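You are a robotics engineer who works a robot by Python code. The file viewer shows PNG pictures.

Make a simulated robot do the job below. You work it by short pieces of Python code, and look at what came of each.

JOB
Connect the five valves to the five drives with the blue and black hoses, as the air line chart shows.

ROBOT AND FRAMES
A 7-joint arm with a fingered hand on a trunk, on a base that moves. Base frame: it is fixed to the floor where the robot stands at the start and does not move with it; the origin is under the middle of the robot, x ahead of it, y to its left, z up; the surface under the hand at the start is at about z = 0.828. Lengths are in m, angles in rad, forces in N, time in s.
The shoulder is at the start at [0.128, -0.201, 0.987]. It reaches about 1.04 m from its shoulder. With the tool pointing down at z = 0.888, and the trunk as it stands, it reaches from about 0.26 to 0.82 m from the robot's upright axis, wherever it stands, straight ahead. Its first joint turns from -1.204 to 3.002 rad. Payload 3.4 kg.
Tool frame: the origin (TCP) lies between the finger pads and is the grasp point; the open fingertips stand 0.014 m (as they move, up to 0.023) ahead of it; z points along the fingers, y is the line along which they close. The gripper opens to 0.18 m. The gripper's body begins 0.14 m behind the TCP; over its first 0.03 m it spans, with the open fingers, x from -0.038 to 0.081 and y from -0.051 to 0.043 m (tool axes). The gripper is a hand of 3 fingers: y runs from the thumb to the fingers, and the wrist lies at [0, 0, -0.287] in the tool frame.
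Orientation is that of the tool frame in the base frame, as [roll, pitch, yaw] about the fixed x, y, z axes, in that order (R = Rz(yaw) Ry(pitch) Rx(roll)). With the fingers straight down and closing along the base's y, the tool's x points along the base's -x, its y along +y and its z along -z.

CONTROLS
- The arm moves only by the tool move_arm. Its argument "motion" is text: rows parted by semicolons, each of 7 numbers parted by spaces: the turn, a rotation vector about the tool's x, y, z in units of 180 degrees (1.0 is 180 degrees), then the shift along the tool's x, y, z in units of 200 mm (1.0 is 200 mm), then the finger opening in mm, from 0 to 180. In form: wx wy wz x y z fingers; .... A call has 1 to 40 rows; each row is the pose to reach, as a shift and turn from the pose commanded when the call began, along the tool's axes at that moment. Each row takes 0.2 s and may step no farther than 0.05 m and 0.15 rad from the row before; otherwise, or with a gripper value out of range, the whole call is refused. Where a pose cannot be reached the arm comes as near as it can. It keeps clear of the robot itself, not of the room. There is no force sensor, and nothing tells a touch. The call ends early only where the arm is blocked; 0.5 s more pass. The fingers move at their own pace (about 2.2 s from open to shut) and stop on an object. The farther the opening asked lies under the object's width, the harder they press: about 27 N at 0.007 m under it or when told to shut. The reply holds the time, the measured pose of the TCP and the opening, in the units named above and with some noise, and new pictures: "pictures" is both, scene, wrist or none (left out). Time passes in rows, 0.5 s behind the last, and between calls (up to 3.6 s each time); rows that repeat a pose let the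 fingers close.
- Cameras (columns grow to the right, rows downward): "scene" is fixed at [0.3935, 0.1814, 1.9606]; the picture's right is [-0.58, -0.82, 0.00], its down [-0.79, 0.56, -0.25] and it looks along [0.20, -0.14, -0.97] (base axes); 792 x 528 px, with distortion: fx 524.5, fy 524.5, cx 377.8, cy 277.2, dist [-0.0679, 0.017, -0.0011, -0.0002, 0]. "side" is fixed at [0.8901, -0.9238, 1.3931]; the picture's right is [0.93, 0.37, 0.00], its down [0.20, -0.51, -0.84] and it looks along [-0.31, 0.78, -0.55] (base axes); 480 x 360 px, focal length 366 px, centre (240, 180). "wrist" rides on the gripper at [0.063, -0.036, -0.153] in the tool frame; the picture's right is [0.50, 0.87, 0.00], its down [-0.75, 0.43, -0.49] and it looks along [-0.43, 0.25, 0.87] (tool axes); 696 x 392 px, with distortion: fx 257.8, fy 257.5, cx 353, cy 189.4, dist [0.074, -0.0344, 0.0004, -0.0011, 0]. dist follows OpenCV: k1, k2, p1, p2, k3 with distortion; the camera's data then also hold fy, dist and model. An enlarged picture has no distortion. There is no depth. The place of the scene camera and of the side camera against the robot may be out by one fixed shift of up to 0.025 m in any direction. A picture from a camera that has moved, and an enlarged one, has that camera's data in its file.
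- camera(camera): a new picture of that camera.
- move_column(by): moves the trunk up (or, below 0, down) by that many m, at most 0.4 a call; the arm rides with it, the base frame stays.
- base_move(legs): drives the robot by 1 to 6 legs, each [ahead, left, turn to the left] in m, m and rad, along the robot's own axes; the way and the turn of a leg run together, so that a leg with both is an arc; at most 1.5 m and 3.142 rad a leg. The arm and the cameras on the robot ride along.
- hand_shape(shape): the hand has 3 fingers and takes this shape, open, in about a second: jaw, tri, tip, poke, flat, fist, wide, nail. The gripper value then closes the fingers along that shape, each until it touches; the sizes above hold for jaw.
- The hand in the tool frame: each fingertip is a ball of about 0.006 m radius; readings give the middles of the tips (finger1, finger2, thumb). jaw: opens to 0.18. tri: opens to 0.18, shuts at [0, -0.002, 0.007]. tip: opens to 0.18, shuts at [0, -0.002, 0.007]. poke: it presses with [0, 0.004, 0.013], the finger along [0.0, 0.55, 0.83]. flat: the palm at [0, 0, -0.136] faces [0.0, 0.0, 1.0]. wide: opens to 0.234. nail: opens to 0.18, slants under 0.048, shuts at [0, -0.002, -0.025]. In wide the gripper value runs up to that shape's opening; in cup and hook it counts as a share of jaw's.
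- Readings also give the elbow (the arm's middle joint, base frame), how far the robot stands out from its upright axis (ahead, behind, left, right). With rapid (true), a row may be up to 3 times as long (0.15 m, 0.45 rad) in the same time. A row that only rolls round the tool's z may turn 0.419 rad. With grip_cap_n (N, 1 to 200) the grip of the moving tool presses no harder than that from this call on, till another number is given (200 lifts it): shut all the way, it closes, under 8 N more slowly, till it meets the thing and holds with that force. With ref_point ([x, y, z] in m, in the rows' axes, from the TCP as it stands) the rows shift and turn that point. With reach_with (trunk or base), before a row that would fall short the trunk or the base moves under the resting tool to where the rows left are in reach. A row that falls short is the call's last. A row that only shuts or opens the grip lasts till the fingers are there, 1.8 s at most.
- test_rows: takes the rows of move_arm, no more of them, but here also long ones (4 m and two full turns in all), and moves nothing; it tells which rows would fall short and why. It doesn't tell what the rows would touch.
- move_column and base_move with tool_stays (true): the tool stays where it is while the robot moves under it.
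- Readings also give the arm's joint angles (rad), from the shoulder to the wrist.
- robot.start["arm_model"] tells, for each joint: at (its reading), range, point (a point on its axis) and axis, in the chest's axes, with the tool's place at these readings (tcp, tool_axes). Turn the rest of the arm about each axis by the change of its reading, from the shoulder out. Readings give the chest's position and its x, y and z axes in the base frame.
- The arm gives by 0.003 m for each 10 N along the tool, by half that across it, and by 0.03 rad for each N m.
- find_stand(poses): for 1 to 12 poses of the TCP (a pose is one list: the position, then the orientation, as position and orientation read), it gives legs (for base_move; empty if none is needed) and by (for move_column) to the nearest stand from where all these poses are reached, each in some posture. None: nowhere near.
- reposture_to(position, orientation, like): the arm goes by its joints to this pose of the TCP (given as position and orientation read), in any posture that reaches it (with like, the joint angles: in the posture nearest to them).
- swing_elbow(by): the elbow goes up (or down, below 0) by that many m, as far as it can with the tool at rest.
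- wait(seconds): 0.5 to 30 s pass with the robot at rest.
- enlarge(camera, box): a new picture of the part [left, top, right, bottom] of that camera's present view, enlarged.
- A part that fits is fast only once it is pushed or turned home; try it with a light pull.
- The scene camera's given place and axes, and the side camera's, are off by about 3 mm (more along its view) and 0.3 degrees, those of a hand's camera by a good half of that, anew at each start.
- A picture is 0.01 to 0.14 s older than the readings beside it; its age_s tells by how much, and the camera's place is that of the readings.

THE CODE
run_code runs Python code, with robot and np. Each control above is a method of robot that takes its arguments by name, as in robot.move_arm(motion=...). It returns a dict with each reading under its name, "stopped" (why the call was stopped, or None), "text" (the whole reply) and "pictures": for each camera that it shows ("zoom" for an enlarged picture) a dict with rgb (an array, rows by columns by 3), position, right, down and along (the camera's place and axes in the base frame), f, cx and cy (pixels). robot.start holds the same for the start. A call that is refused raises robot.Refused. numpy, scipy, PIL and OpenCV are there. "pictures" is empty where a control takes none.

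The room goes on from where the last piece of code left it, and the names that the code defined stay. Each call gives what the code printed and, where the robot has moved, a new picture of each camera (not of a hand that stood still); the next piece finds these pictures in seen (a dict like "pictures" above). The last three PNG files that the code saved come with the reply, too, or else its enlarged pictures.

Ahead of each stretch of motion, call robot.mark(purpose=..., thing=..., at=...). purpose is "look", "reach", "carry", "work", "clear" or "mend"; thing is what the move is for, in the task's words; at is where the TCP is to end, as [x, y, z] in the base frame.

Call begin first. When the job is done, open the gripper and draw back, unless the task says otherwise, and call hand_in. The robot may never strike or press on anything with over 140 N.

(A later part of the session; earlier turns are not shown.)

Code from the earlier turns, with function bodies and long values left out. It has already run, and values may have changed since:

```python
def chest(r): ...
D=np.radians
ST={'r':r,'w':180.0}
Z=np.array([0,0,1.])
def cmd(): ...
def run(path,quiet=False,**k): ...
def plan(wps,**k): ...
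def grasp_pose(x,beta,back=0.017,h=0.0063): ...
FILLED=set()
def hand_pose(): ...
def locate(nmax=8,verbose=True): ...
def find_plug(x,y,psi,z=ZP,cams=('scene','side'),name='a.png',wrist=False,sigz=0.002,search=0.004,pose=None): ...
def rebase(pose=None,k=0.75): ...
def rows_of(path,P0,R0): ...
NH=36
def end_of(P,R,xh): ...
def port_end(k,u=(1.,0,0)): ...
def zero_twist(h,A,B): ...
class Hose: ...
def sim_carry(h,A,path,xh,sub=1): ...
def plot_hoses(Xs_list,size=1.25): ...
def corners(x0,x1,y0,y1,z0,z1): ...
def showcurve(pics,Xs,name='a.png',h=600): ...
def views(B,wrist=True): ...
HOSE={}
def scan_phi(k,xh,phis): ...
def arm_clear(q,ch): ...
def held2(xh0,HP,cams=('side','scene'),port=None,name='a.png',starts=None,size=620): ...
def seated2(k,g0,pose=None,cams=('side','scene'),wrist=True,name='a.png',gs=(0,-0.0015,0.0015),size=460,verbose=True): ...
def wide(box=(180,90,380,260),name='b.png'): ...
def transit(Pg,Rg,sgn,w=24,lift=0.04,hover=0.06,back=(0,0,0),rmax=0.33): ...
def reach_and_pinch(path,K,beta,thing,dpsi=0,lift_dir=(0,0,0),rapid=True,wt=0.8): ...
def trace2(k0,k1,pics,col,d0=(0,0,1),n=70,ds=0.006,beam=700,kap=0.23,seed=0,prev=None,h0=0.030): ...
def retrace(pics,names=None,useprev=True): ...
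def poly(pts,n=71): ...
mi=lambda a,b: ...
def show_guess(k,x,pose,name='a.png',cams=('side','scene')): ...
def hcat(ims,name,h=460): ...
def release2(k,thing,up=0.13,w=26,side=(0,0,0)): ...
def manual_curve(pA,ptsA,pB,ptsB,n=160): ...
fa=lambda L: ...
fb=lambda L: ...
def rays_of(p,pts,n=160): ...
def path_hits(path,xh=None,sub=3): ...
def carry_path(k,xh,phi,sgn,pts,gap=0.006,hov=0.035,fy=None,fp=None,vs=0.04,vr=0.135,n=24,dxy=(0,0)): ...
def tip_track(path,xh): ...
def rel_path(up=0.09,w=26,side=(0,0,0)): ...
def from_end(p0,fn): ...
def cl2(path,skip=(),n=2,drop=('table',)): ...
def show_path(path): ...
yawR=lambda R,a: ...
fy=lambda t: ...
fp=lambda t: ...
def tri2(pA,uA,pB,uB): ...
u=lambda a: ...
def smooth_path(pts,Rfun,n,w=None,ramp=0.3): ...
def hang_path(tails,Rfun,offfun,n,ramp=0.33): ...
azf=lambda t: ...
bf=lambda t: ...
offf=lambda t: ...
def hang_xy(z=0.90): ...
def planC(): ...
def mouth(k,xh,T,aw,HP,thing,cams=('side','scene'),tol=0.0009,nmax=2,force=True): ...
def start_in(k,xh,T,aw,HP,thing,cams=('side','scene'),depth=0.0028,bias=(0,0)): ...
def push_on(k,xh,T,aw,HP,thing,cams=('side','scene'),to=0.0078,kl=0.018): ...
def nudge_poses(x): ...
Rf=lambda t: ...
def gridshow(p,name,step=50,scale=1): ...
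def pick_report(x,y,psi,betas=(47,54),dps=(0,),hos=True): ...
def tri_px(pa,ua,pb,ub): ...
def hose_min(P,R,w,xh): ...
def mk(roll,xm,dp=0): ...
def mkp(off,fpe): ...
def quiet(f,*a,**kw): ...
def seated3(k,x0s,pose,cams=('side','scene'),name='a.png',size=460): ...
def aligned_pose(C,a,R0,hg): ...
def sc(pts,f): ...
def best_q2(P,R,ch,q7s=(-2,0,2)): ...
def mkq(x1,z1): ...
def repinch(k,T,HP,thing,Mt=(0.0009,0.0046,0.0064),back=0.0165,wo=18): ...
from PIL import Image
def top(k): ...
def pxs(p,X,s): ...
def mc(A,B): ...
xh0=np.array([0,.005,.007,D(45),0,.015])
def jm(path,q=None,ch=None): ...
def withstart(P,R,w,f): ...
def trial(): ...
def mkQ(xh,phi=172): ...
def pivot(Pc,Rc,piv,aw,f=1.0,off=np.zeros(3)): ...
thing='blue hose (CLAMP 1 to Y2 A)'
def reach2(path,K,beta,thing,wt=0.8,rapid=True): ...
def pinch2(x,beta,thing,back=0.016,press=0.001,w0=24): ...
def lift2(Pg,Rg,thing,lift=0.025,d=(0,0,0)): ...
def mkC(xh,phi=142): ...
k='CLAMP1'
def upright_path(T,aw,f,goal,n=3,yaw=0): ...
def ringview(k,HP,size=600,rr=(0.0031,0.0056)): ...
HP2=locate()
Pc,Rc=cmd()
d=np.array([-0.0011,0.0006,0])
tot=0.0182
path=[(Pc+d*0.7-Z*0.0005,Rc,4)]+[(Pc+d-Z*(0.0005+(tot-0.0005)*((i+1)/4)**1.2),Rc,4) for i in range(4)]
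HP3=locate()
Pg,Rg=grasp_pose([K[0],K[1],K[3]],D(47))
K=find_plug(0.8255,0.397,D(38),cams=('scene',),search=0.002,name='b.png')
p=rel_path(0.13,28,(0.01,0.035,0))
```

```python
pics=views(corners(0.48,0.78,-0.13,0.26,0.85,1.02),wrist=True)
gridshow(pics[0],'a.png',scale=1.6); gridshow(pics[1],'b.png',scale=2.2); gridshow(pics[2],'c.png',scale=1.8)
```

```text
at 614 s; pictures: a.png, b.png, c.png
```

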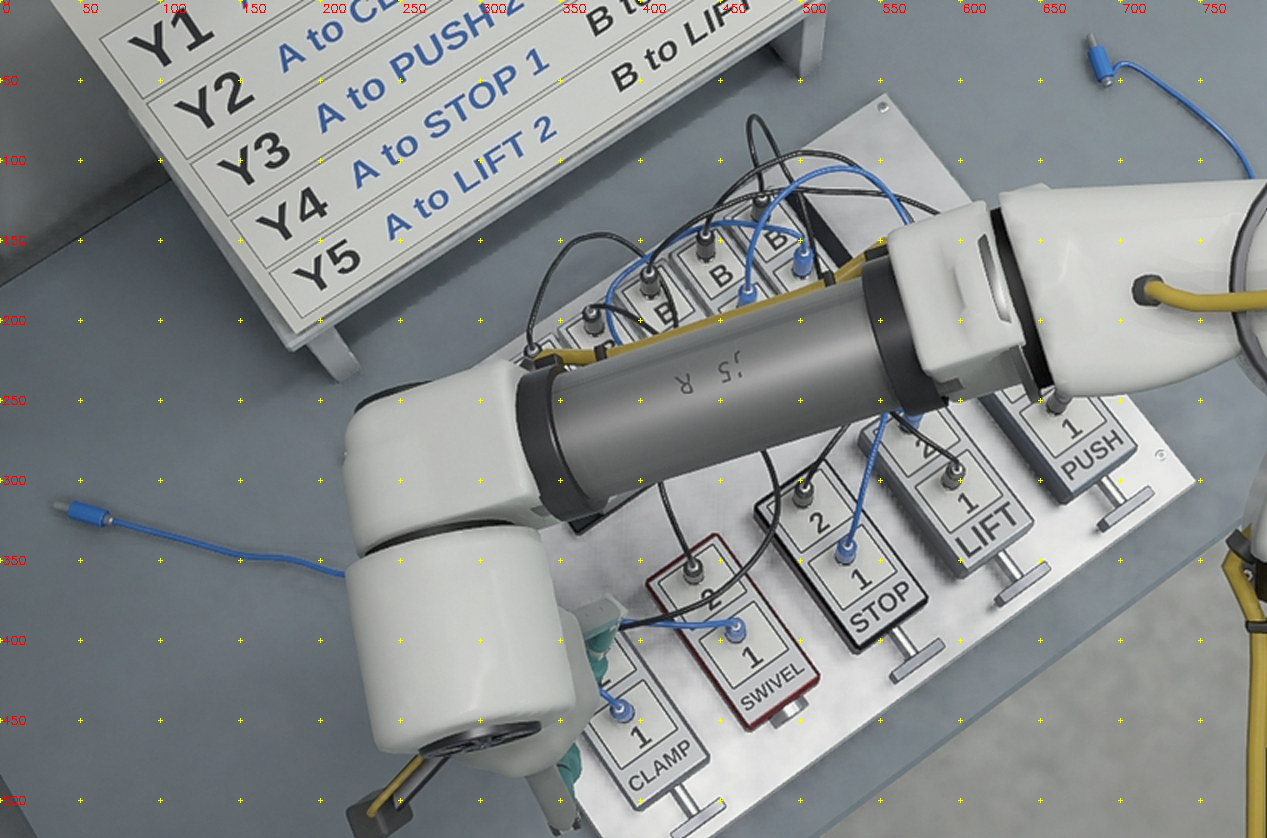

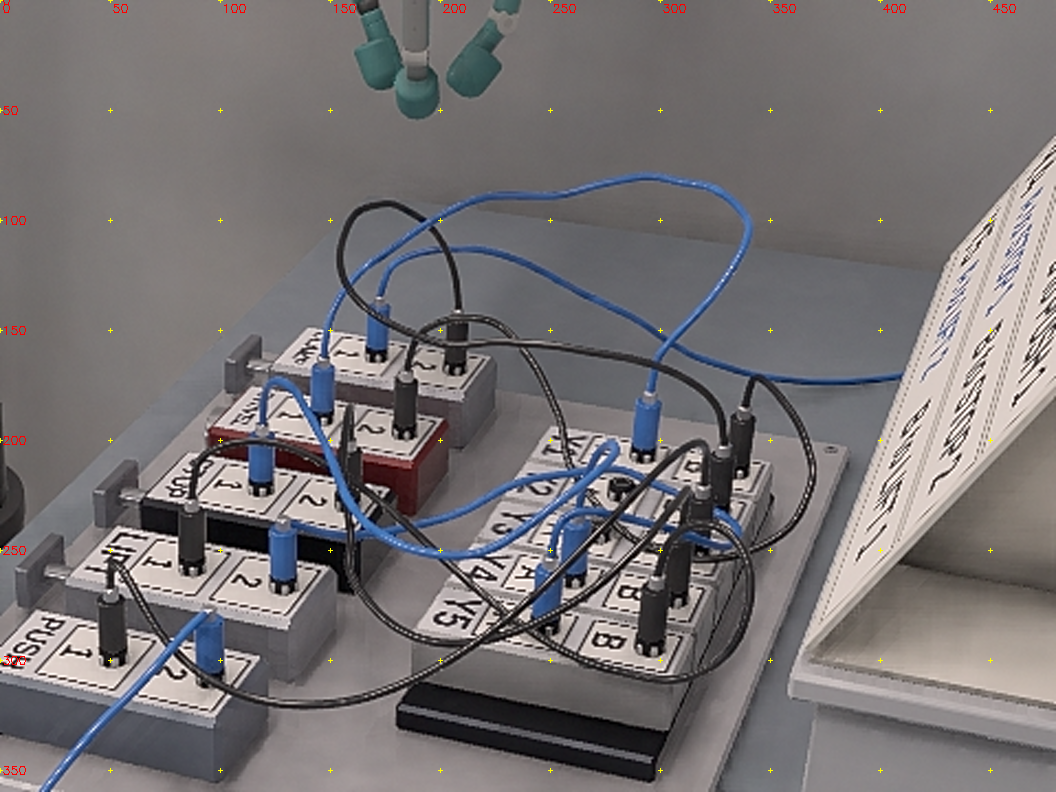

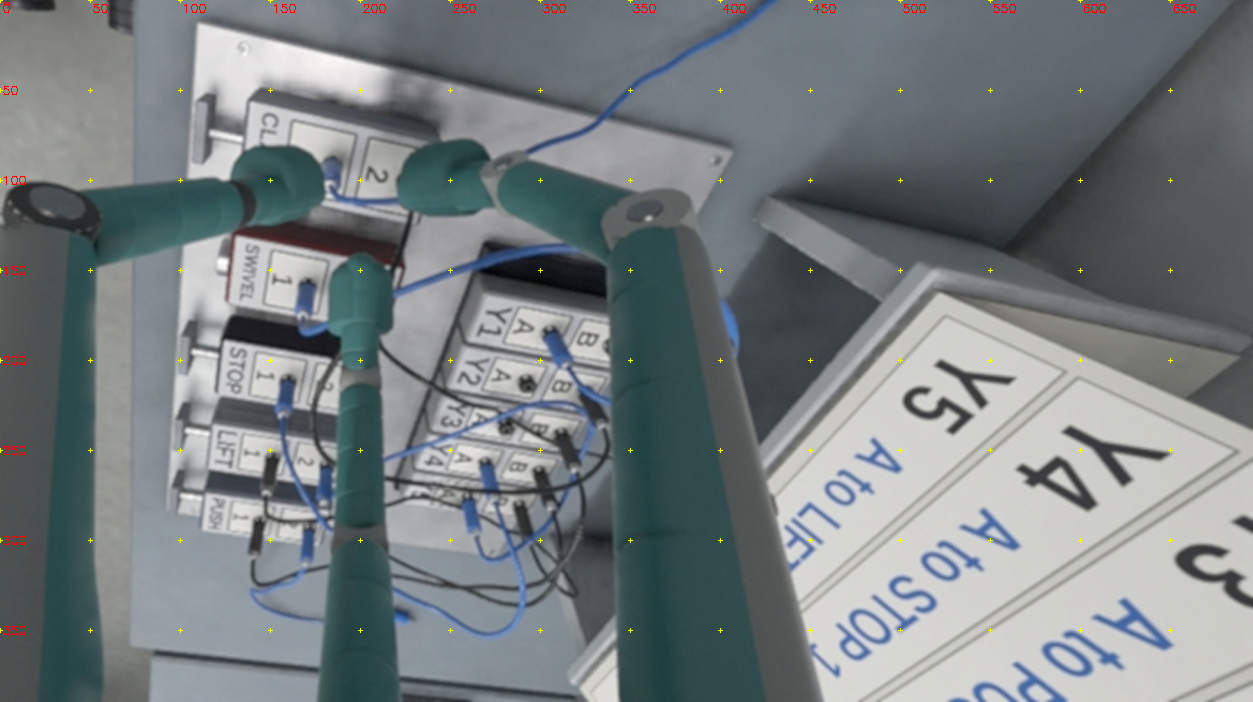

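```python
Pp=HOSE['p'].copy(); Pp[:,2]+=0.016*np.sin(np.linspace(0,np.pi,len(Pp)))**1.0; Pp[:,1]-=0.006*np.sin(np.linspace(0,np.pi,len(Pp))); HOSE['p']=Pp
showcurve(pics[:2],[HOSE[n] for n in ('p','k5','k1','b1','q')],'b.png',h=620)
scan_phi('Y2A',xh0,[110,125,140,155,170,180,190,200,215,230,245])
A=port_end('CLAMP1'); B=end_of(Pg,Rg,xh0)
Y=np.vstack([A[0],[0.515,0.172,0.928],[0.547,0.178,0.93],[0.607,0.2,0.905],[0.66,0.25,0.85],[0.73,0.31,0.823],B[0]]); s=np.r_[0,np.cumsum(np.linalg.norm(np.diff(Y,axis=0),axis=1))]
h0=Hose(np.stack([np.interp(np.linspace(0,s[-1],NH+1),s,Y[:,k_]) for k_ in range(3)],1))
for _ in range(3): A=zero_twist(h0,A,B); h0.relax(A,B,400,fric=0)
A=zero_twist(h0,A,B)
outs=[]
for phi,sg,pts in [(183,1,[(0.76,0.36,0.96),(0.70,0.25,1.09),(0.675,0.12,1.09),(0.668,0.06,1.02)]),(150,1,[(0.76,0.36,0.96),(0.70,0.25,1.09),(0.675,0.12,1.09),(0.668,0.06,1.02)]),
                   (215,-1,[(0.76,0.36,0.96),(0.70,0.25,1.09),(0.675,0.12,1.09),(0.668,0.06,1.02)]),(183,-1,[(0.76,0.36,0.96),(0.70,0.25,1.09),(0.675,0.12,1.09),(0.668,0.06,1.02)])]:
    path,Pi,Ri=withstart(Pg+Z*0.025,Rg,9,lambda:quiet(carry_path,'Y2A',xh0,D(phi),sg,pts))
    h,Xs=sim_carry(h0,A,path,xh0); outs.append(Xs); print(phi,sg,len(path),round(h.tw,2))
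Image.fromarray(plot_hoses(outs,size=1.0)).save('a.png')
```

```text
110 [('Y1A', 2), ('Y2B', 14)] slant {'b1': (2, 'plug'), 'p': (2, 'body')} hover {} upright {'b1': (0, 'f2t'), 'k1': (3, 'f2t'), 'k5': (-3, 'f1m')} q 0.34
125 [('Y1A', 14), ('Y1B', 20)] slant {'b1': (2, 'plug'), 'p': (0, 'f1m')} hover {} upright {'b1': (-1, 'f2t'), 'k5': (-4, 'f1m')} q 0.42
140 [('Y1A', 14), ('Y1B', 23)] slant {'b1': (2, 'plug'), 'p': (0, 'f1m')} hover {} upright {'b1': (1, 'f2t')} q 0.46
155 [('Y1A', 8), ('SWIVEL2', 20)] slant {'b1': (2, 'plug'), 'k1': (-1, 'thp'), 'p': (3, 'f1m'), 'k5': (-1, 'f2m')} hover {'k1': (-2, 'thp'), 'k5': (-4, 'f2m')} upright {'b1': (2, 'f2t')} q 0.28
170 [('Y1A', 5), ('SWIVEL2', 21)] slant {'b1': (2, 'plug'), 'k5': (-2, 'f2m')} hover {'k1': (-1, 'thd'), 'k5': (-3, 'f2m')} upright {'b1': (3, 'f2t'), 'k1': (4, 'thd')} q 0.21
180 [('Y1A', 6), ('Y3A', 26)] slant {'b1': (2, 'plug'), 'k5': (-10, 'body')} hover {'k1': (-5, 'thd'), 'k5': (2, 'f2m')} upright {'b1': (3, 'f2t'), 'k1': (2, 'thd'), 'p': (2, 'f1m')} q 0.26
190 [('Y1A', 8), ('STOP2', 24)] slant {'b1': (2, 'plug'), 'k1': (2, 'thd'), 'k5': (-8, 'body')} hover {'k1': (-6, 'thd'), 'k5': (-3, 'thp')} upright {'b1': (3, 'f2t'), 'k1': (1, 'thd'), 'p': (-5, 'f1m')} q 0.38
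200 [('Y1A', 12), ('STOP2', 18)] slant {'b1': (2, 'plug'), 'k1': (-2, 'thd'), 'k5': (3, 'thp')} hover {'k1': (-3, 'thd'), 'k5': (-2, 'thp')} upright {'b1': (3, 'f2t'), 'k1': (1, 'tht'), 'p': (-6, 'f1m')} q 0.5
215 [('Y1A', 18), ('Y3B', 25)] slant {'b1': (0, 'tht'), 'k1': (-6, 'thd')} hover {'k1': (2, 'thd')} upright {'b1': (2, 'tht'), 'k1': (2, 'tht'), 'p': (0, 'f1m'), 'k5': (-7, 'thm')} q 0.15
230 [('Y3A', 18), ('Y3B', 21)] slant {'b1': (-6, 'thd'), 'k1': (-4, 'thd')} hover {} upright {'b1': (0, 'tht'), 'k1': (4, 'tht'), 'k5': (-3, 'f2m')} q -6.84
245 [('Y3A', 10), ('Y2B', 16)] slant {'b1': (-7, 'tht'), 'k1': (0, 'tht')} hover {'k5': (2, 'f2m')} upright {'b1': (-1, 'tht'), 'k5': (-4, 'f2m')} q 1.04
183 1 26 -1.23
150 1 23 -1.0
215 -1 31 0.04
183 -1 34 0.2
at 614 s; pictures: b.png, a.png
```

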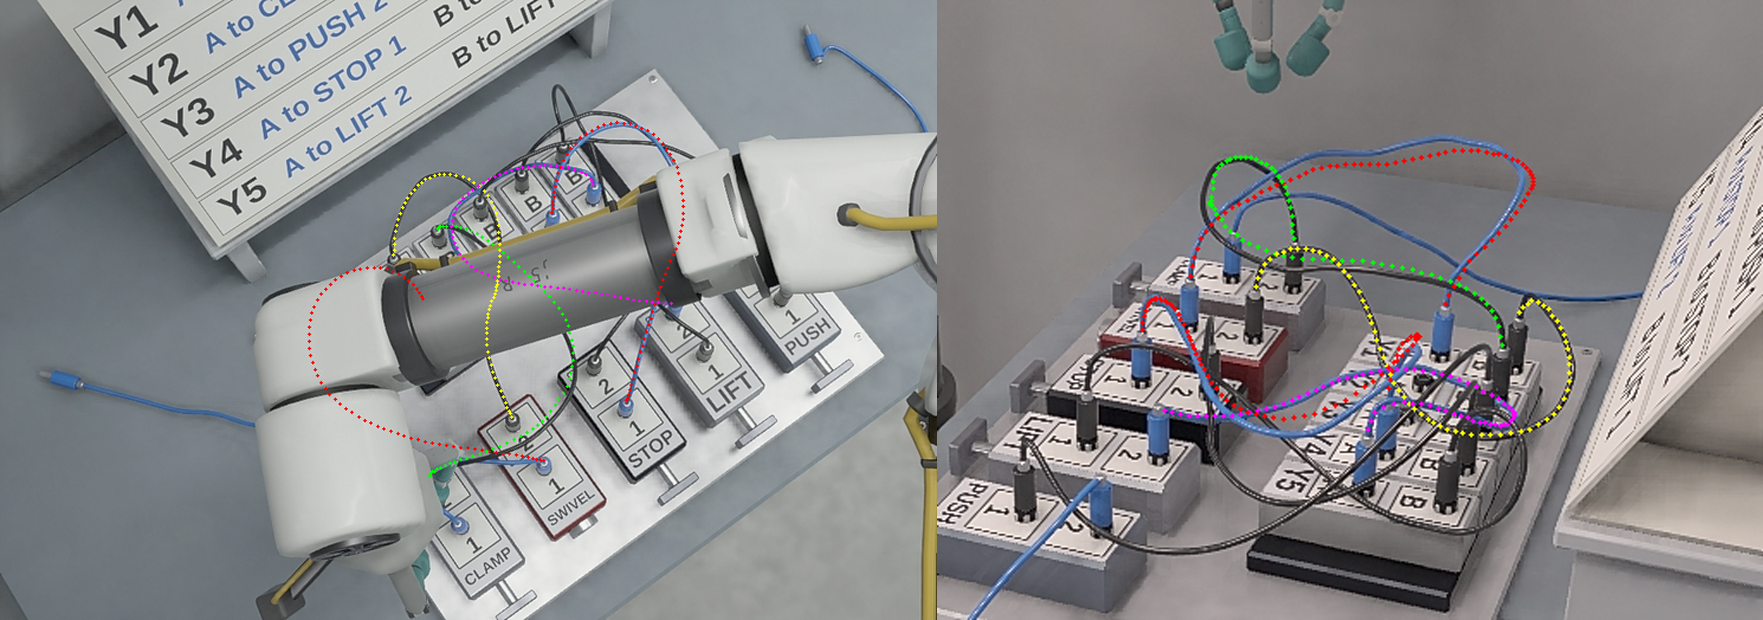

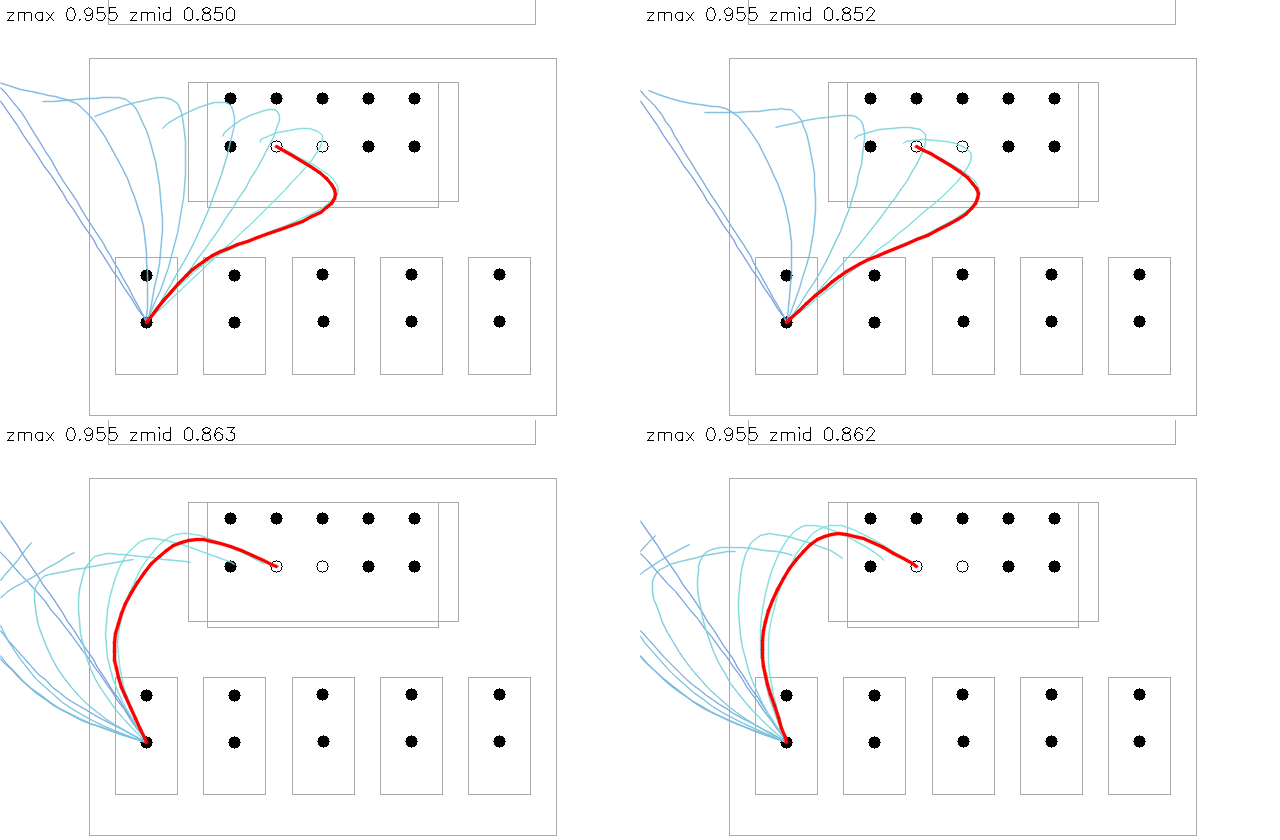

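```python
del HOSE['b5']
rebase(k=0.85)
pT=transit(Pg,Rg,+1,lift=0.02,hover=0.08); show_path(pT); S=jm(pT); path_hits(pT); print(cl2(pT,n=4)); print([arm_clear(s[:7],chest(ST['r'])) for s in S[::3]]); print(robot.test_rows(motion=rows_of(pT,*cmd()))['text'])
def mkB(xh,phi=140):
    pts=[(0.775,0.36,0.94),(0.715,0.275,1.05),(0.675,0.15,1.085),(0.667,0.07,1.03)]
    return quiet(carry_path,'Y2A',xh,D(phi),1,pts,hov=0.045,fy=lambda t:np.clip((t-0.12)/0.7,0,1),fp=lambda t:np.interp(t,[0,0.15,0.88,1],[0,0.03,0.98,1]))
def trial():
    path,Pi,Ri=mkB(xh0); show_path(path); S2=jm(path,q=S[-1,:7]); path_hits(path,xh0); print(cl2(path,skip=('Y2A',),n=4)); return path
path=withstart(Pg+Z*0.025,Rg,9,trial)
h,Xs=sim_carry(h0,A,path,xh0)
for i,X in enumerate(Xs[::2]):
    print(2*i,np.round(X[[6,12,18,24,30]],3).tolist(), round(float(np.linalg.norm(X[-1]-X[0])),3))
```

```text
roll 2.17 steps [0.041 0.246 0.081]
0 [0.518 0.214 1.028] az 159 tilt 1 27.6
1 [0.543 0.229 1.026] az 148 tilt 5 27.3
2 [0.577 0.249 1.02 ] az 135 tilt 10 26.9
3 [0.61  0.268 1.012] az 122 tilt 14 26.5
4 [0.644 0.288 1.003] az 107 tilt 19 26.2
5 [0.677 0.308 0.992] az 93 tilt 23 25.8
6 [0.711 0.328 0.981] az 78 tilt 28 25.5
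7 [0.744 0.347 0.968] az 65 tilt 33 25.1
8 [0.777 0.367 0.955] az 52 tilt 37 24.7
9 [0.805 0.383 0.943] az 43 tilt 41 24.4
10 [0.819 0.391 0.935] az 39 tilt 43 24.0
11 [0.819 0.391 0.915] az 39 tilt 43 24.0
12 [0.819 0.391 0.887] az 39 tilt 43 24.0
13 [0.819 0.391 0.866] az 39 tilt 43 24.0
14 [0.819 0.391 0.855] az 39 tilt 43 24
min margins [1.03 0.8  0.63 0.54 0.85 0.66 1.42] err 0.0 max dq 0.22
hose hits: []
[('chart', 62), ('stand', 68), ('board', 95), ('CLAMP2', 113)]
[0.308, 0.291, 0.217, 0.142, 0.108]
every row is in reach
fingertips at the last pose, as now bent (base frame): [[0.826, 0.378, 0.843], [0.804, 0.405, 0.843], [0.832, 0.406, 0.863]]
0 [0.818 0.393 0.876] az 39 tilt 42 9.0
1 [0.8   0.381 0.902] az 40 tilt 41 9.0
2 [0.784 0.368 0.926] az 44 tilt 39 9.0
3 [0.773 0.357 0.945] az 49 tilt 35 9.0
4 [0.762 0.346 0.964] az 56 tilt 31 9.0
5 [0.753 0.335 0.982] az 61 tilt 26 9.0
6 [0.743 0.323 1.   ] az 67 tilt 21 9.0
7 [0.735 0.31  1.018] az 73 tilt 17 9.0
8 [0.726 0.296 1.033] az 79 tilt 12 9.0
9 [0.718 0.281 1.045] az 85 tilt 7 9.0
10 [0.71  0.264 1.055] az 90 tilt 3 9.0
11 [0.702 0.245 1.063] az 96 tilt 2 9.0
12 [0.695 0.224 1.071] az 102 tilt 6 9.0
13 [0.688 0.203 1.077] az 108 tilt 11 9.0
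14 [0.681 0.18  1.082] az 114 tilt 16 9.0
15 [0.677 0.158 1.084] az 120 tilt 20 9.0
16 [0.674 0.138 1.081] az 125 tilt 25 9.0
17 [0.671 0.117 1.073] az 131 tilt 29 9.0
18 [0.669 0.096 1.057] az 136 tilt 34 9.0
19 [0.667 0.075 1.033] az 139 tilt 40 9.0
20 [0.667 0.059 1.002] az 140 tilt 43 9.0
21 [0.667 0.051 0.966] az 140 tilt 45 9.0
22 [0.667 0.049 0.932] az 140 tilt 45 9.0
23 [0.667 0.049 0.914] az 140 tilt 45 9
min margins [0.99 0.81 0.49 0.52 0.5  0.36 1.79] err 0.0 max dq 0.2
hose hits: [(np.float64(22.7), {'k5': (2, 'f2m')}), (np.float64(23.0), {'k5': (1, 'f2m')}), (np.float64(23.3), {'k5': (3, 'f2m')})]
[('Y1A', 21), ('valves', 26), ('Y2B', 30), ('Y1B', 34)]
0 [[0.541, 0.201, 0.928], [0.587, 0.232, 0.881], [0.636, 0.264, 0.838], [0.694, 0.303, 0.825], [0.751, 0.342, 0.845]] 0.375
2 [[0.541, 0.199, 0.93], [0.581, 0.224, 0.875], [0.626, 0.253, 0.828], [0.685, 0.29, 0.833], [0.728, 0.318, 0.884]] 0.333
4 [[0.547, 0.183, 0.93], [0.593, 0.194, 0.875], [0.645, 0.22, 0.835], [0.698, 0.255, 0.862], [0.722, 0.283, 0.924]] 0.307
6 [[0.548, 0.169, 0.933], [0.601, 0.171, 0.885], [0.662, 0.193, 0.86], [0.708, 0.223, 0.903], [0.72, 0.251, 0.969]] 0.29
8 [[0.545, 0.16, 0.937], [0.606, 0.154, 0.899], [0.673, 0.168, 0.891], [0.713, 0.191, 0.944], [0.718, 0.22, 1.01]] 0.279
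10 [[0.542, 0.154, 0.941], [0.607, 0.139, 0.912], [0.676, 0.142, 0.917], [0.713, 0.158, 0.976], [0.715, 0.187, 1.041]] 0.27
12 [[0.539, 0.149, 0.944], [0.603, 0.123, 0.925], [0.671, 0.114, 0.939], [0.707, 0.122, 1.0], [0.71, 0.15, 1.066]] 0.263
14 [[0.535, 0.145, 0.947], [0.597, 0.109, 0.936], [0.66, 0.086, 0.957], [0.696, 0.084, 1.018], [0.702, 0.11, 1.084]] 0.261
16 [[0.532, 0.143, 0.949], [0.589, 0.099, 0.943], [0.647, 0.064, 0.964], [0.684, 0.051, 1.024], [0.694, 0.073, 1.091]] 0.261
18 [[0.529, 0.139, 0.947], [0.579, 0.087, 0.937], [0.629, 0.039, 0.953], [0.665, 0.016, 1.011], [0.68, 0.036, 1.076]] 0.253
20 [[0.528, 0.135, 0.941], [0.566, 0.079, 0.913], [0.603, 0.019, 0.914], [0.633, -0.014, 0.969], [0.656, 0.007, 1.032]] 0.237
22 [[0.53, 0.134, 0.933], [0.559, 0.086, 0.887], [0.587, 0.026, 0.864], [0.619, -0.018, 0.906], [0.649, -0.0, 0.966]] 0.221
24 [[0.53, 0.134, 0.931], [0.557, 0.089, 0.882], [0.583, 0.031, 0.852], [0.616, -0.017, 0.89], [0.648, 0.0, 0.949]] 0.219
at 614 s; pictures: scene, wrist, side
```

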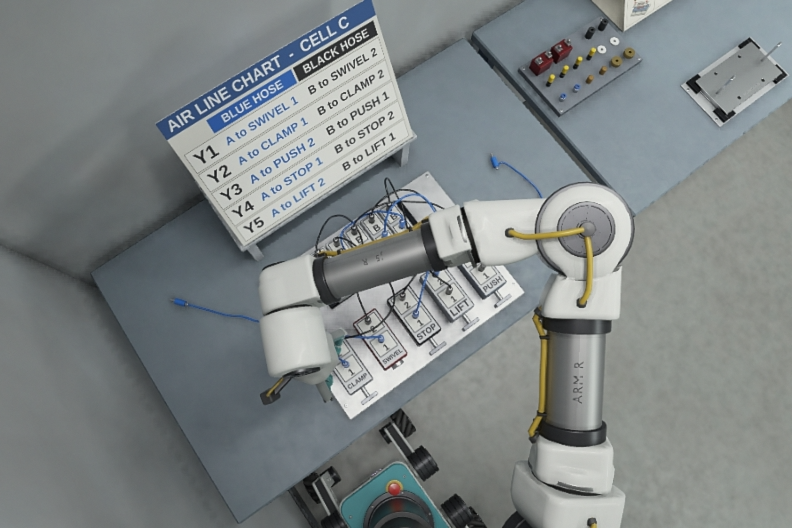

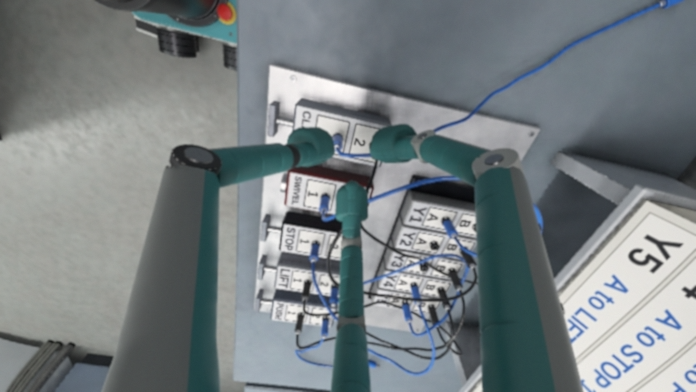

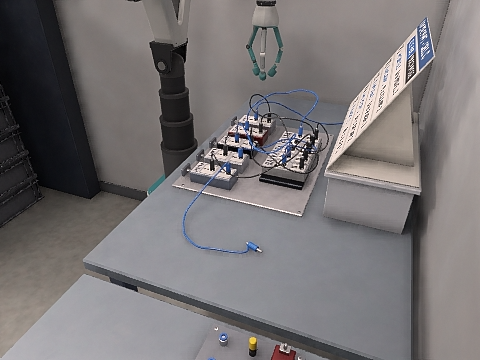

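```python
def mkB(xh,phi=140):
    pts=[(0.785,0.385,0.95),(0.73,0.365,1.08),(0.665,0.30,1.185),(0.635,0.18,1.225),(0.655,0.085,1.15),(0.667,0.06,1.04)]
    return quiet(carry_path,'Y2A',xh,D(phi),1,pts,hov=0.045,fy=lambda t:np.interp(t,[0,0.3,0.45,0.85,1],[0,0.0,0.12,0.97,1]),fp=lambda t:np.interp(t,[0,0.25,0.5,0.9,1],[0,0.03,0.3,0.98,1]),n=30)
path=withstart(Pg+Z*0.025,Rg,9,trial)
h,Xs=sim_carry(h0,A,path,xh0)
for i,X in enumerate(Xs[::2]):
    d=np.linalg.norm(X[:,None]-HOSE['p'][None],axis=2); a_,b_=np.unravel_index(d.argmin(),d.shape)
    print(2*i,np.round(X[[6,12,18,24,30]],3).tolist(), round(float(np.linalg.norm(X[-1]-X[0])),3),'to P',np.round((X[a_]-HOSE['p'][b_])*1000))
Image.fromarray(plot_hoses([Xs],size=1.0)).save('a.png')
```

```text
0 [0.82  0.396 0.878] az 39 tilt 43 9.0
1 [0.805 0.391 0.909] az 39 tilt 42 9.0
2 [0.788 0.386 0.945] az 39 tilt 42 9.0
3 [0.773 0.381 0.979] az 39 tilt 41 9.0
4 [0.758 0.376 1.014] az 39 tilt 41 9.0
5 [0.743 0.371 1.051] az 39 tilt 39 9.0
6 [0.727 0.363 1.084] az 40 tilt 36 9.0
7 [0.709 0.35  1.117] az 42 tilt 31 9.0
8 [0.691 0.334 1.146] az 46 tilt 27 9.0
9 [0.675 0.314 1.171] az 50 tilt 23 9.0
10 [0.662 0.292 1.189] az 56 tilt 19 9.0
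11 [0.654 0.27  1.201] az 63 tilt 16 9.0
12 [0.647 0.248 1.21 ] az 69 tilt 12 9.0
13 [0.641 0.223 1.218] az 75 tilt 7 9.0
14 [0.637 0.2   1.222] az 81 tilt 3 9.0
15 [0.636 0.178 1.223] az 88 tilt 1 9.0
16 [0.637 0.157 1.217] az 94 tilt 6 9.0
17 [0.641 0.136 1.206] az 100 tilt 10 9.0
18 [0.646 0.115 1.189] az 106 tilt 14 9.0
19 [0.65  0.099 1.17 ] az 112 tilt 18 9.0
20 [0.655 0.087 1.151] az 118 tilt 23 9.0
21 [0.658 0.079 1.131] az 124 tilt 27 9.0
22 [0.661 0.073 1.108] az 130 tilt 31 9.0
23 [0.665 0.067 1.078] az 135 tilt 37 9.0
24 [0.666 0.061 1.043] az 138 tilt 42 9.0
25 [0.667 0.055 1.006] az 139 tilt 44 9.0
26 [0.667 0.05  0.966] az 140 tilt 45 9.0
27 [0.667 0.049 0.932] az 140 tilt 45 9.0
28 [0.667 0.049 0.914] az 140 tilt 45 9
min margins [0.84 0.8  0.49 0.53 0.5  0.24 1.75] err 0.0 max dq 0.16
hose hits: [(np.float64(27.7), {'k5': (2, 'f2m')}), (np.float64(28.0), {'k5': (1, 'f2m')}), (np.float64(28.3), {'k5': (3, 'f2m')})]
[('Y1A', 21), ('valves', 26), ('Y2B', 30), ('Y1B', 34)]
0 [[0.541, 0.201, 0.928], [0.588, 0.232, 0.883], [0.638, 0.265, 0.842], [0.696, 0.304, 0.829], [0.753, 0.344, 0.848]] 0.378 to P [-29.  37. -27.]
2 [[0.54, 0.202, 0.931], [0.582, 0.231, 0.881], [0.63, 0.266, 0.84], [0.686, 0.307, 0.851], [0.728, 0.339, 0.901]] 0.347 to P [-30.  37. -25.]
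4 [[0.538, 0.202, 0.934], [0.582, 0.235, 0.887], [0.634, 0.276, 0.861], [0.68, 0.312, 0.899], [0.704, 0.333, 0.964]] 0.332 to P [-31.  37. -23.]
6 [[0.537, 0.203, 0.938], [0.586, 0.241, 0.902], [0.639, 0.286, 0.903], [0.666, 0.311, 0.963], [0.676, 0.32, 1.034]] 0.33 to P [-33.  37. -19.]
8 [[0.541, 0.192, 0.945], [0.602, 0.226, 0.928], [0.649, 0.264, 0.96], [0.653, 0.275, 1.031], [0.649, 0.282, 1.102]] 0.332 to P [-22.  27. -18.]
10 [[0.54, 0.168, 0.954], [0.611, 0.172, 0.966], [0.652, 0.19, 1.019], [0.646, 0.204, 1.089], [0.634, 0.224, 1.157]] 0.336 to P [ 2. -2. -3.]
12 [[0.53, 0.156, 0.961], [0.592, 0.134, 0.991], [0.631, 0.133, 1.05], [0.634, 0.146, 1.121], [0.628, 0.173, 1.188]] 0.338 to P [-1. -3. 12.]
14 [[0.522, 0.152, 0.966], [0.571, 0.118, 1.007], [0.607, 0.101, 1.066], [0.62, 0.103, 1.137], [0.625, 0.125, 1.205]] 0.343 to P [-14.   5.  18.]
16 [[0.52, 0.151, 0.966], [0.563, 0.111, 1.009], [0.598, 0.083, 1.066], [0.618, 0.073, 1.134], [0.631, 0.085, 1.204]] 0.343 to P [-14.   7.  20.]
18 [[0.521, 0.146, 0.963], [0.564, 0.099, 0.998], [0.601, 0.062, 1.047], [0.626, 0.042, 1.112], [0.644, 0.048, 1.181]] 0.33 to P [-9.  5. 17.]
20 [[0.523, 0.142, 0.959], [0.567, 0.09, 0.982], [0.607, 0.045, 1.022], [0.635, 0.019, 1.083], [0.655, 0.024, 1.151]] 0.312 to P [-7.  1. 11.]
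22 [[0.525, 0.139, 0.954], [0.569, 0.083, 0.964], [0.61, 0.033, 0.995], [0.64, 0.004, 1.054], [0.661, 0.013, 1.121]] 0.29 to P [-1.  1.  6.]
24 [[0.527, 0.136, 0.946], [0.567, 0.077, 0.932], [0.605, 0.019, 0.947], [0.633, -0.011, 1.005], [0.656, 0.007, 1.069]] 0.257 to P [ 4.  2. -4.]
26 [[0.529, 0.134, 0.936], [0.562, 0.082, 0.899], [0.594, 0.02, 0.888], [0.624, -0.019, 0.937], [0.651, -0.0, 0.998]] 0.228 to P [ -5.   5. -14.]
28 [[0.53, 0.134, 0.931], [0.557, 0.089, 0.882], [0.583, 0.031, 0.852], [0.616, -0.017, 0.89], [0.648, 0.0, 0.949]] 0.219 to P [  1.  10. -18.]
at 614 s; pictures: a.png
```

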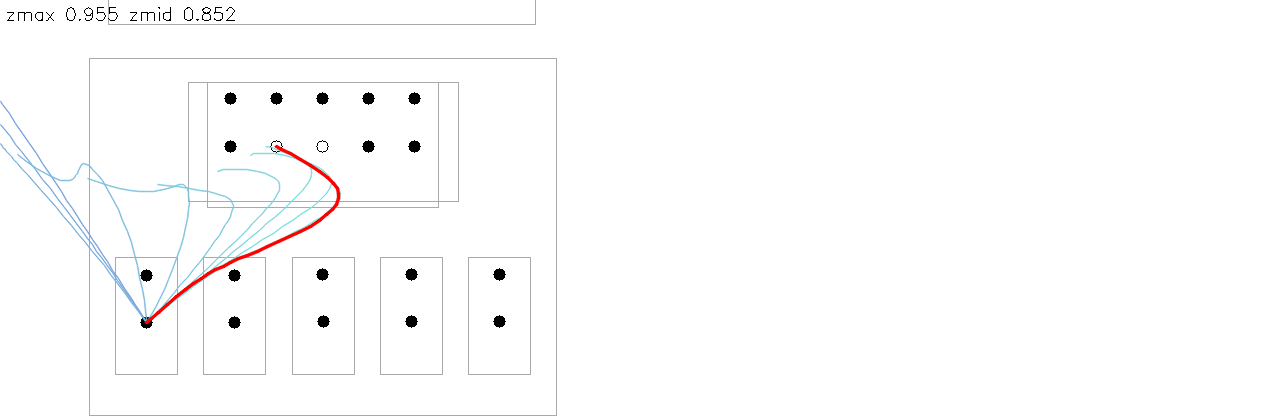

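```python
def pinch2(x,beta,thing,back=0.016,press=0.0024,w0=24,wc=12):
    Pg,Rg=grasp_pose(x,beta,back); robot.mark(purpose='reach',thing=thing,at=list(map(float,Pg)))
    run(plan([(Pg+Z*0.009-Rg[:,2]*0.002,Rg,w0,0.35),(Pg+Z*0.0035,Rg,w0,0.2)],blend=0.3))
    P,R=hand_pose(); print('near-table error mm',np.round(1000*(P-cmd()[0]),1)); rebase((P,R),k=0.9)
    r=run([(Pg-Z*0.0002,Rg,w0),(Pg-Z*press,Rg,wc),(Pg-Z*press,Rg,wc)],grip_cap_n=5); tp=np.array(r['fingertips'])
    print('span',tp[0,0]-tp[1,0],'w',r['width'],'thumb',tp[2],'z',hand_pose()[0][2]); return Pg,Rg,r
def lift2(Pg,Rg,thing,lift=0.025,d=(0,0,0),wc=12):
    d=np.array(d,float); robot.mark(purpose='carry',thing=thing,at=list(map(float,Pg+Z*lift+d)))
    r=run([(Pg+Z*0.002,Rg,wc),(Pg+Z*0.008+d*0.2,Rg,wc),(Pg+Z*(lift*0.7)+d*0.6,Rg,wc),(Pg+Z*lift+d,Rg,8.5)])
    HP=hand_pose(); return held2(np.array([0.001,.005,.0066,D(44),0,.0155]),HP,cams=('scene','side'),starts=14,size=460)
ST['bad']=False; res=None
xg=reach2(pT,K,D(47),thing)
if xg is not None:
    Pg,Rg,r=pinch2(xg,D(47),thing)
    tp=np.array(r['fingertips'])
    if 0.0185<tp[0,0]-tp[1,0]<0.027 and r['width']>0.0142:
        res=lift2(Pg,Rg,thing,d=(-0.004,-0.003,0)); print(ST['r']['width'])
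```

```text
t 617.6 pos [0.8168, 0.3925, 0.8565] ori [-2.397, 0.002, -0.892] w 0.0243 stopped None
 tips [[0.0161, 0.0086, 0.0074], [-0.0159, 0.01, 0.0066], [0.0001, -0.0177, 0.0069]] 
 q [1.524, 0.333, -2.012, 1.232, -1.859, 0.407, 0.52] elbow [0.4908, 0.0135, 1.2459] chest [0.1028, 0.3063, 1.2851]
 err mm [-2.2  1.2  1.2] cam [-1.3  2.5  0.5] rad [-0.002  0.006  0.002]
plug [0.824 0.395 0.827] psi 38.8 pitch -0.0 [(69, 57)]
wrist - fixed [-1.532 -1.913] 0.1465187083666386
t 618.9 pos [0.8217, 0.393, 0.8396] ori [-2.384, -0.004, -0.893] w 0.0243 stopped None
 tips [[0.0161, 0.0086, 0.0074], [-0.0155, 0.009, 0.0074], [0.0001, -0.0177, 0.0069]] 
 q [1.489, 0.319, -2.012, 1.187, -1.871, 0.377, 0.506] elbow [0.4932, 0.019, 1.2308] chest [0.1025, 0.3064, 1.2851]
 err mm [-0.1 -0.1 -0. ] cam [-0.5  1.9  0.3] rad [ 0.001 -0.008  0.003]
near-table error mm [0.1 1.  0.3]
t 620.0 pos [0.8219, 0.3929, 0.8348] ori [-2.393, 0.003, -0.893] w 0.012 stopped None
 tips [[0.0115, 0.0044, 0.0066], [-0.0101, 0.0038, 0.0065], [0.0007, -0.0119, 0.0079]] 
 q [1.478, 0.316, -2.012, 1.166, -1.824, 0.372, 0.457] elbow [0.4905, 0.0173, 1.2296] chest [0.101, 0.3059, 1.2834]
 err mm [ 0.1 -0.2  1.1] cam [1.1 0.5 2.1] rad [0.001 0.003 0.003]
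span 0.0216 w 0.012 thumb [ 0.001 -0.012  0.008] z 0.8353463273747681
at 620 s; pictures: scene, wrist, side, c.png
```

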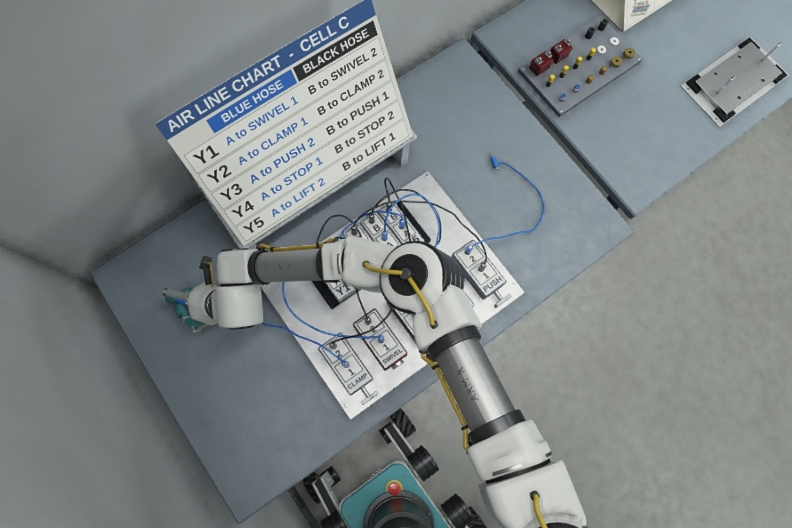

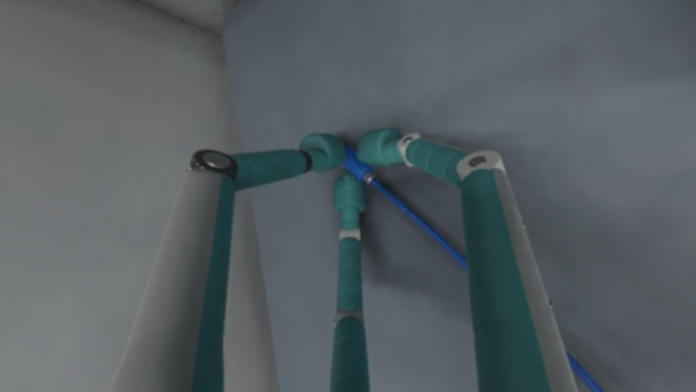

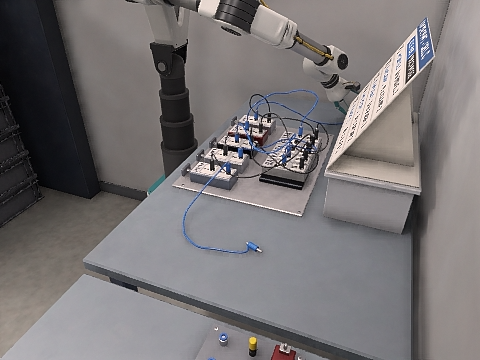

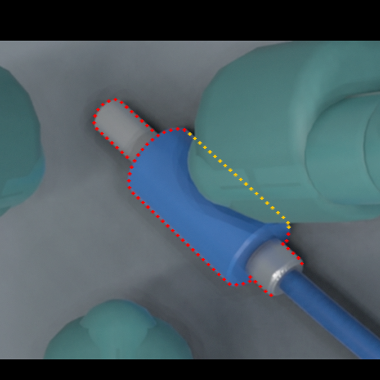

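```python
Pc,Rc=cmd()
robot.mark(purpose='reach',thing=thing,at=list(map(float,Pc)))
r=run([(Pc-Z*0.0006,Rc,7.5),(Pc-Z*0.0006,Rc,7.5),(Pc-Z*0.0006,Rc,7.5),(Pc-Z*0.0006,Rc,7.5)],grip_cap_n=5)
tp=np.array(r['fingertips']); print(r['width'],tp*1000)
HP=hand_pose(); xh,T,aw,_=held2(np.array([0.001,.0055,.0066,D(47),0,.016]),HP,cams=('scene',),starts=14,size=460)
```

```text
t 621.1 pos [0.8219, 0.3929, 0.8344] ori [-2.391, 0.004, -0.889] w 0.0114 stopped None
 tips [[0.0096, 0.003, 0.0072], [-0.0105, 0.0039, 0.0075], [-0.0001, -0.009, 0.0056]] 
 q [1.477, 0.318, -2.012, 1.166, -1.824, 0.368, 0.456] elbow [0.4879, 0.0201, 1.2311] chest [0.1011, 0.3062, 1.2834]
 err mm [ 0.1 -0.2  1.3] cam [1.2 0.4 2.2] rad [0.003 0.002 0.006]
0.0114 [[  9.6   3.    7.2]
 [-10.5   3.9   7.5]
 [ -0.1  -9.    5.6]]
45 [1.3 5.1 6.4] beta 47.9 side 0.7 back 15.9 [ 0.6 -0.6  0.2] [(37, 35), (17, 12)] [0.846 0.411 0.828] [0.784 0.621 0.016]
42 [1.4 4.9 6.4] beta 47.7 side 0.6 back 15.8 [ 0.6 -0.6  0.2] [(37, 33), (17, 12)] [0.846 0.411 0.828] [0.782 0.623 0.012]
41 [1.4 5.  6.4] beta 47.4 side 0.5 back 15.9 [ 0.7 -0.6  0.1] [(37, 32), (17, 12)] [0.846 0.411 0.827] [0.782 0.623 0.007]
at 621 s; pictures: scene, wrist, side, a.png
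```

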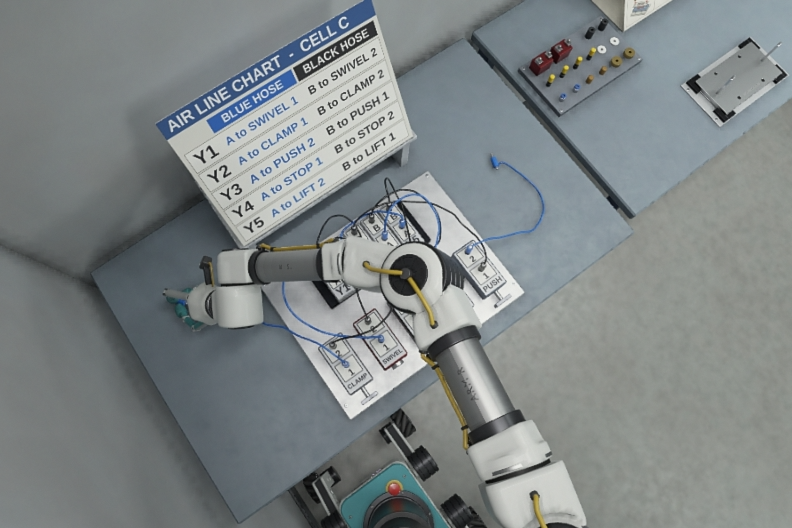

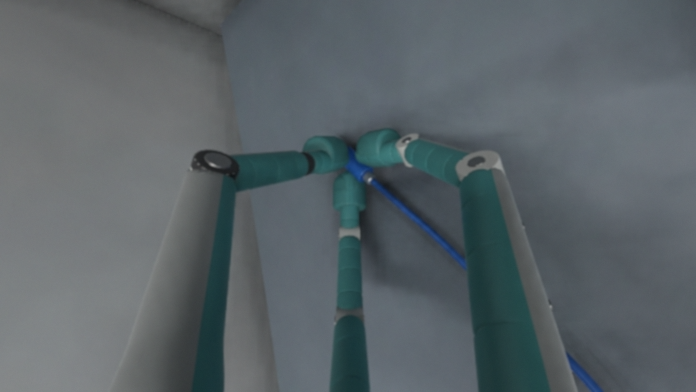

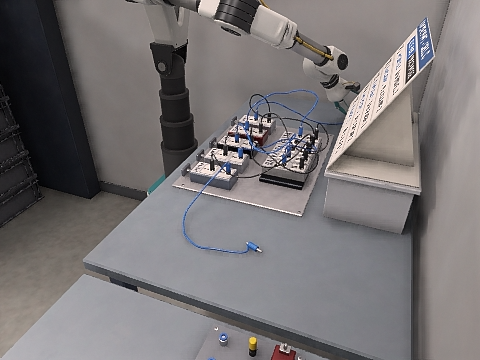

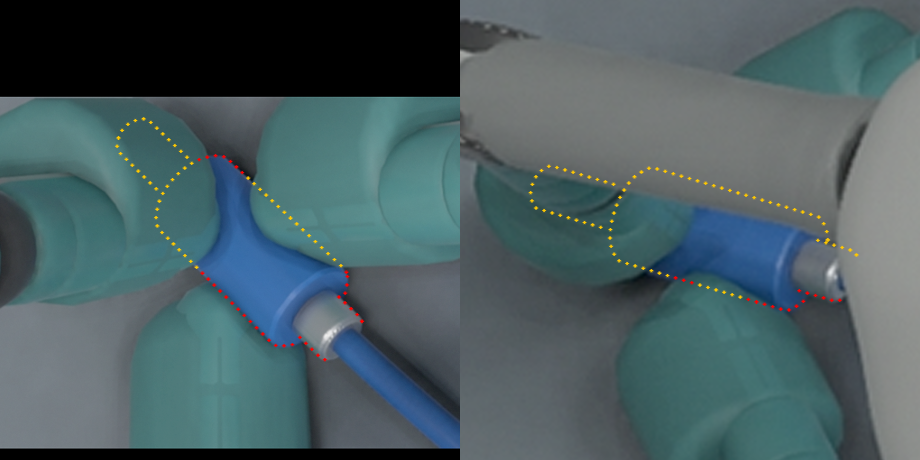

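```python
d=np.array([-0.004,-0.003,0]); robot.mark(purpose='carry',thing=thing,at=list(map(float,Pg+Z*0.025+d)))
r=run([(Pg+Z*0.002,Rg,7.5),(Pg+Z*0.008+d*0.2,Rg,7.5),(Pg+Z*0.017+d*0.6,Rg,7.5),(Pg+Z*0.025+d,Rg,7.5)])
HP=hand_pose(); xh,T,aw,_=held2(np.array([0.001,.0055,.007,D(44),0,.0155]),HP,cams=('scene',),starts=14,size=460); print(r['width'])
```

```text
t 622.5 pos [0.8176, 0.3891, 0.859] ori [-2.397, 0.003, -0.892] w 0.0095 stopped None
 tips [[0.0103, 0.0038, 0.0076], [-0.0098, 0.0049, 0.007], [-0.0002, -0.0069, 0.0054]] 
 q [1.522, 0.347, -2.002, 1.234, -1.838, 0.41, 0.489] elbow [0.494, 0.0099, 1.2476] chest [0.1017, 0.3058, 1.2837]
 err mm [-0.2 -1.  -2.1] cam [ 1.6  0.7 -1.6] rad [-0.001  0.006  0.004]
38 [1.3 6.  7.2] beta 41.2 side -0.1 back 15.8 [ 0.2 -0.5  0.2] [(29, 28), (15, 11)] [0.842 0.407 0.847] [ 0.772  0.626 -0.107]
37 [1.3 5.8 7.1] beta 42.1 side -0.4 back 15.6 [ 0.2 -0.5  0.2] [(30, 27), (15, 12)] [0.841 0.407 0.848] [ 0.771  0.631 -0.092]
36 [1.4 6.  7.1] beta 40.5 side -0.4 back 15.7 [ 0.1 -0.5  0.2] [(29, 28), (15, 10)] [0.841 0.407 0.847] [ 0.768  0.629 -0.119]
0.0095
at 622 s; pictures: scene, wrist, side, a.png
```

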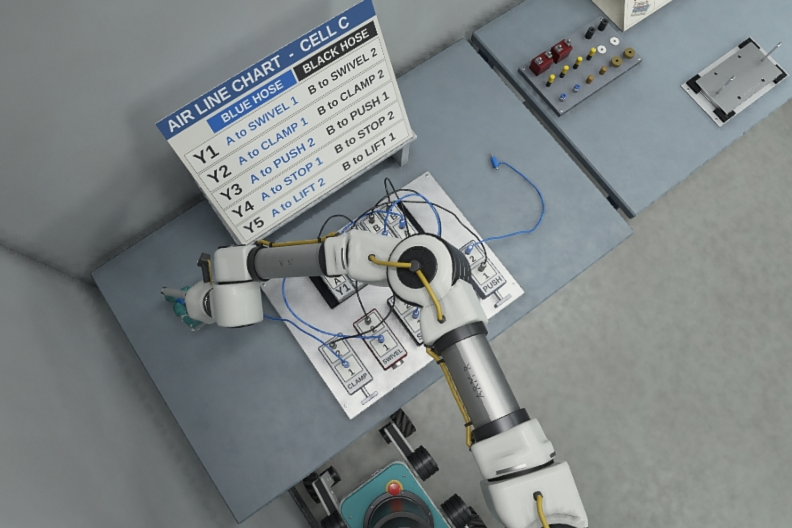

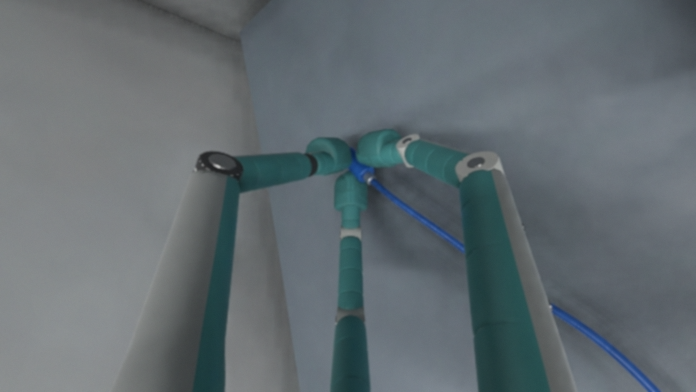

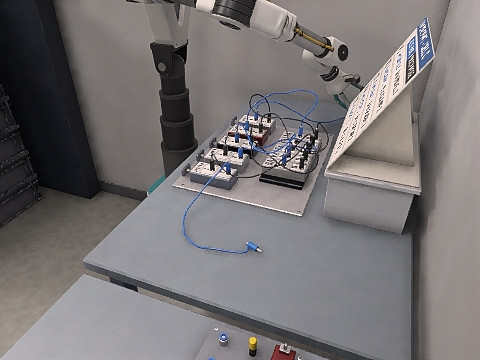

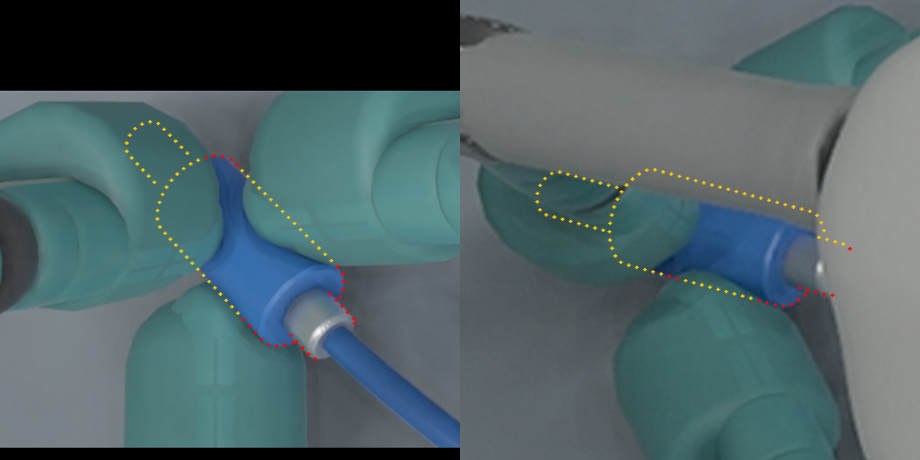

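```python
k='Y2A'
pC,Pi,Ri=mkB(xh); jm(pC); path_hits(pC,xh); print(cl2(pC,skip=(k,),n=3)); t=robot.test_rows(motion=rows_of(pC,*cmd()))['text']; print(t); print(len(pC),pC[0][2])
if t.startswith('every'):
    robot.mark(purpose='carry',thing=thing,at=list(map(float,Pi)))
    r=run(pC[:18]); print(r['width'])
    pics=views(corners(0.48,0.78,-0.1,0.26,0.85,1.22),wrist=False)
    gridshow(pics[0],'a.png',scale=1.4); gridshow(pics[1],'b.png',scale=2.2)
```

```text
min margins [0.85 0.8  0.55 0.54 0.55 0.24 1.7 ] err 0.0 max dq 0.16
hose hits: [(np.float64(26.7), {'k5': (2, 'f2d')}), (np.float64(27.0), {'k5': (-1, 'f2m')}), (np.float64(27.3), {'k5': (1, 'f2m')}), (np.float64(27.7), {'k5': (3, 'f2m')})]
[('Y1A', 22), ('valves', 27), ('Y2B', 31)]
every row is in reach
fingertips at the last pose, as now bent (base frame): [[0.677, 0.051, 0.911], [0.665, 0.035, 0.912], [0.664, 0.049, 0.905]]
28 7.5
t 626.7 pos [0.6444, 0.123, 1.1951] ori [2.965, 0.0, 0.241] w 0.0104 stopped None
 tips [[0.0095, 0.0055, 0.0066], [-0.0101, 0.0052, 0.0057], [-0.0002, -0.0069, 0.0054]] 
 q [2.138, 0.651, -1.868, 1.466, -1.307, 1.756, -1.052] elbow [0.4035, -0.0965, 1.4452] chest [0.1015, 0.305, 1.2834]
 err mm [0.4 0.9 0. ] cam [2.1 1.7 0.8] rad [-0.001  0.004  0.005]
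0.0104
at 627 s; pictures: scene, wrist, side, a.png, b.png
```

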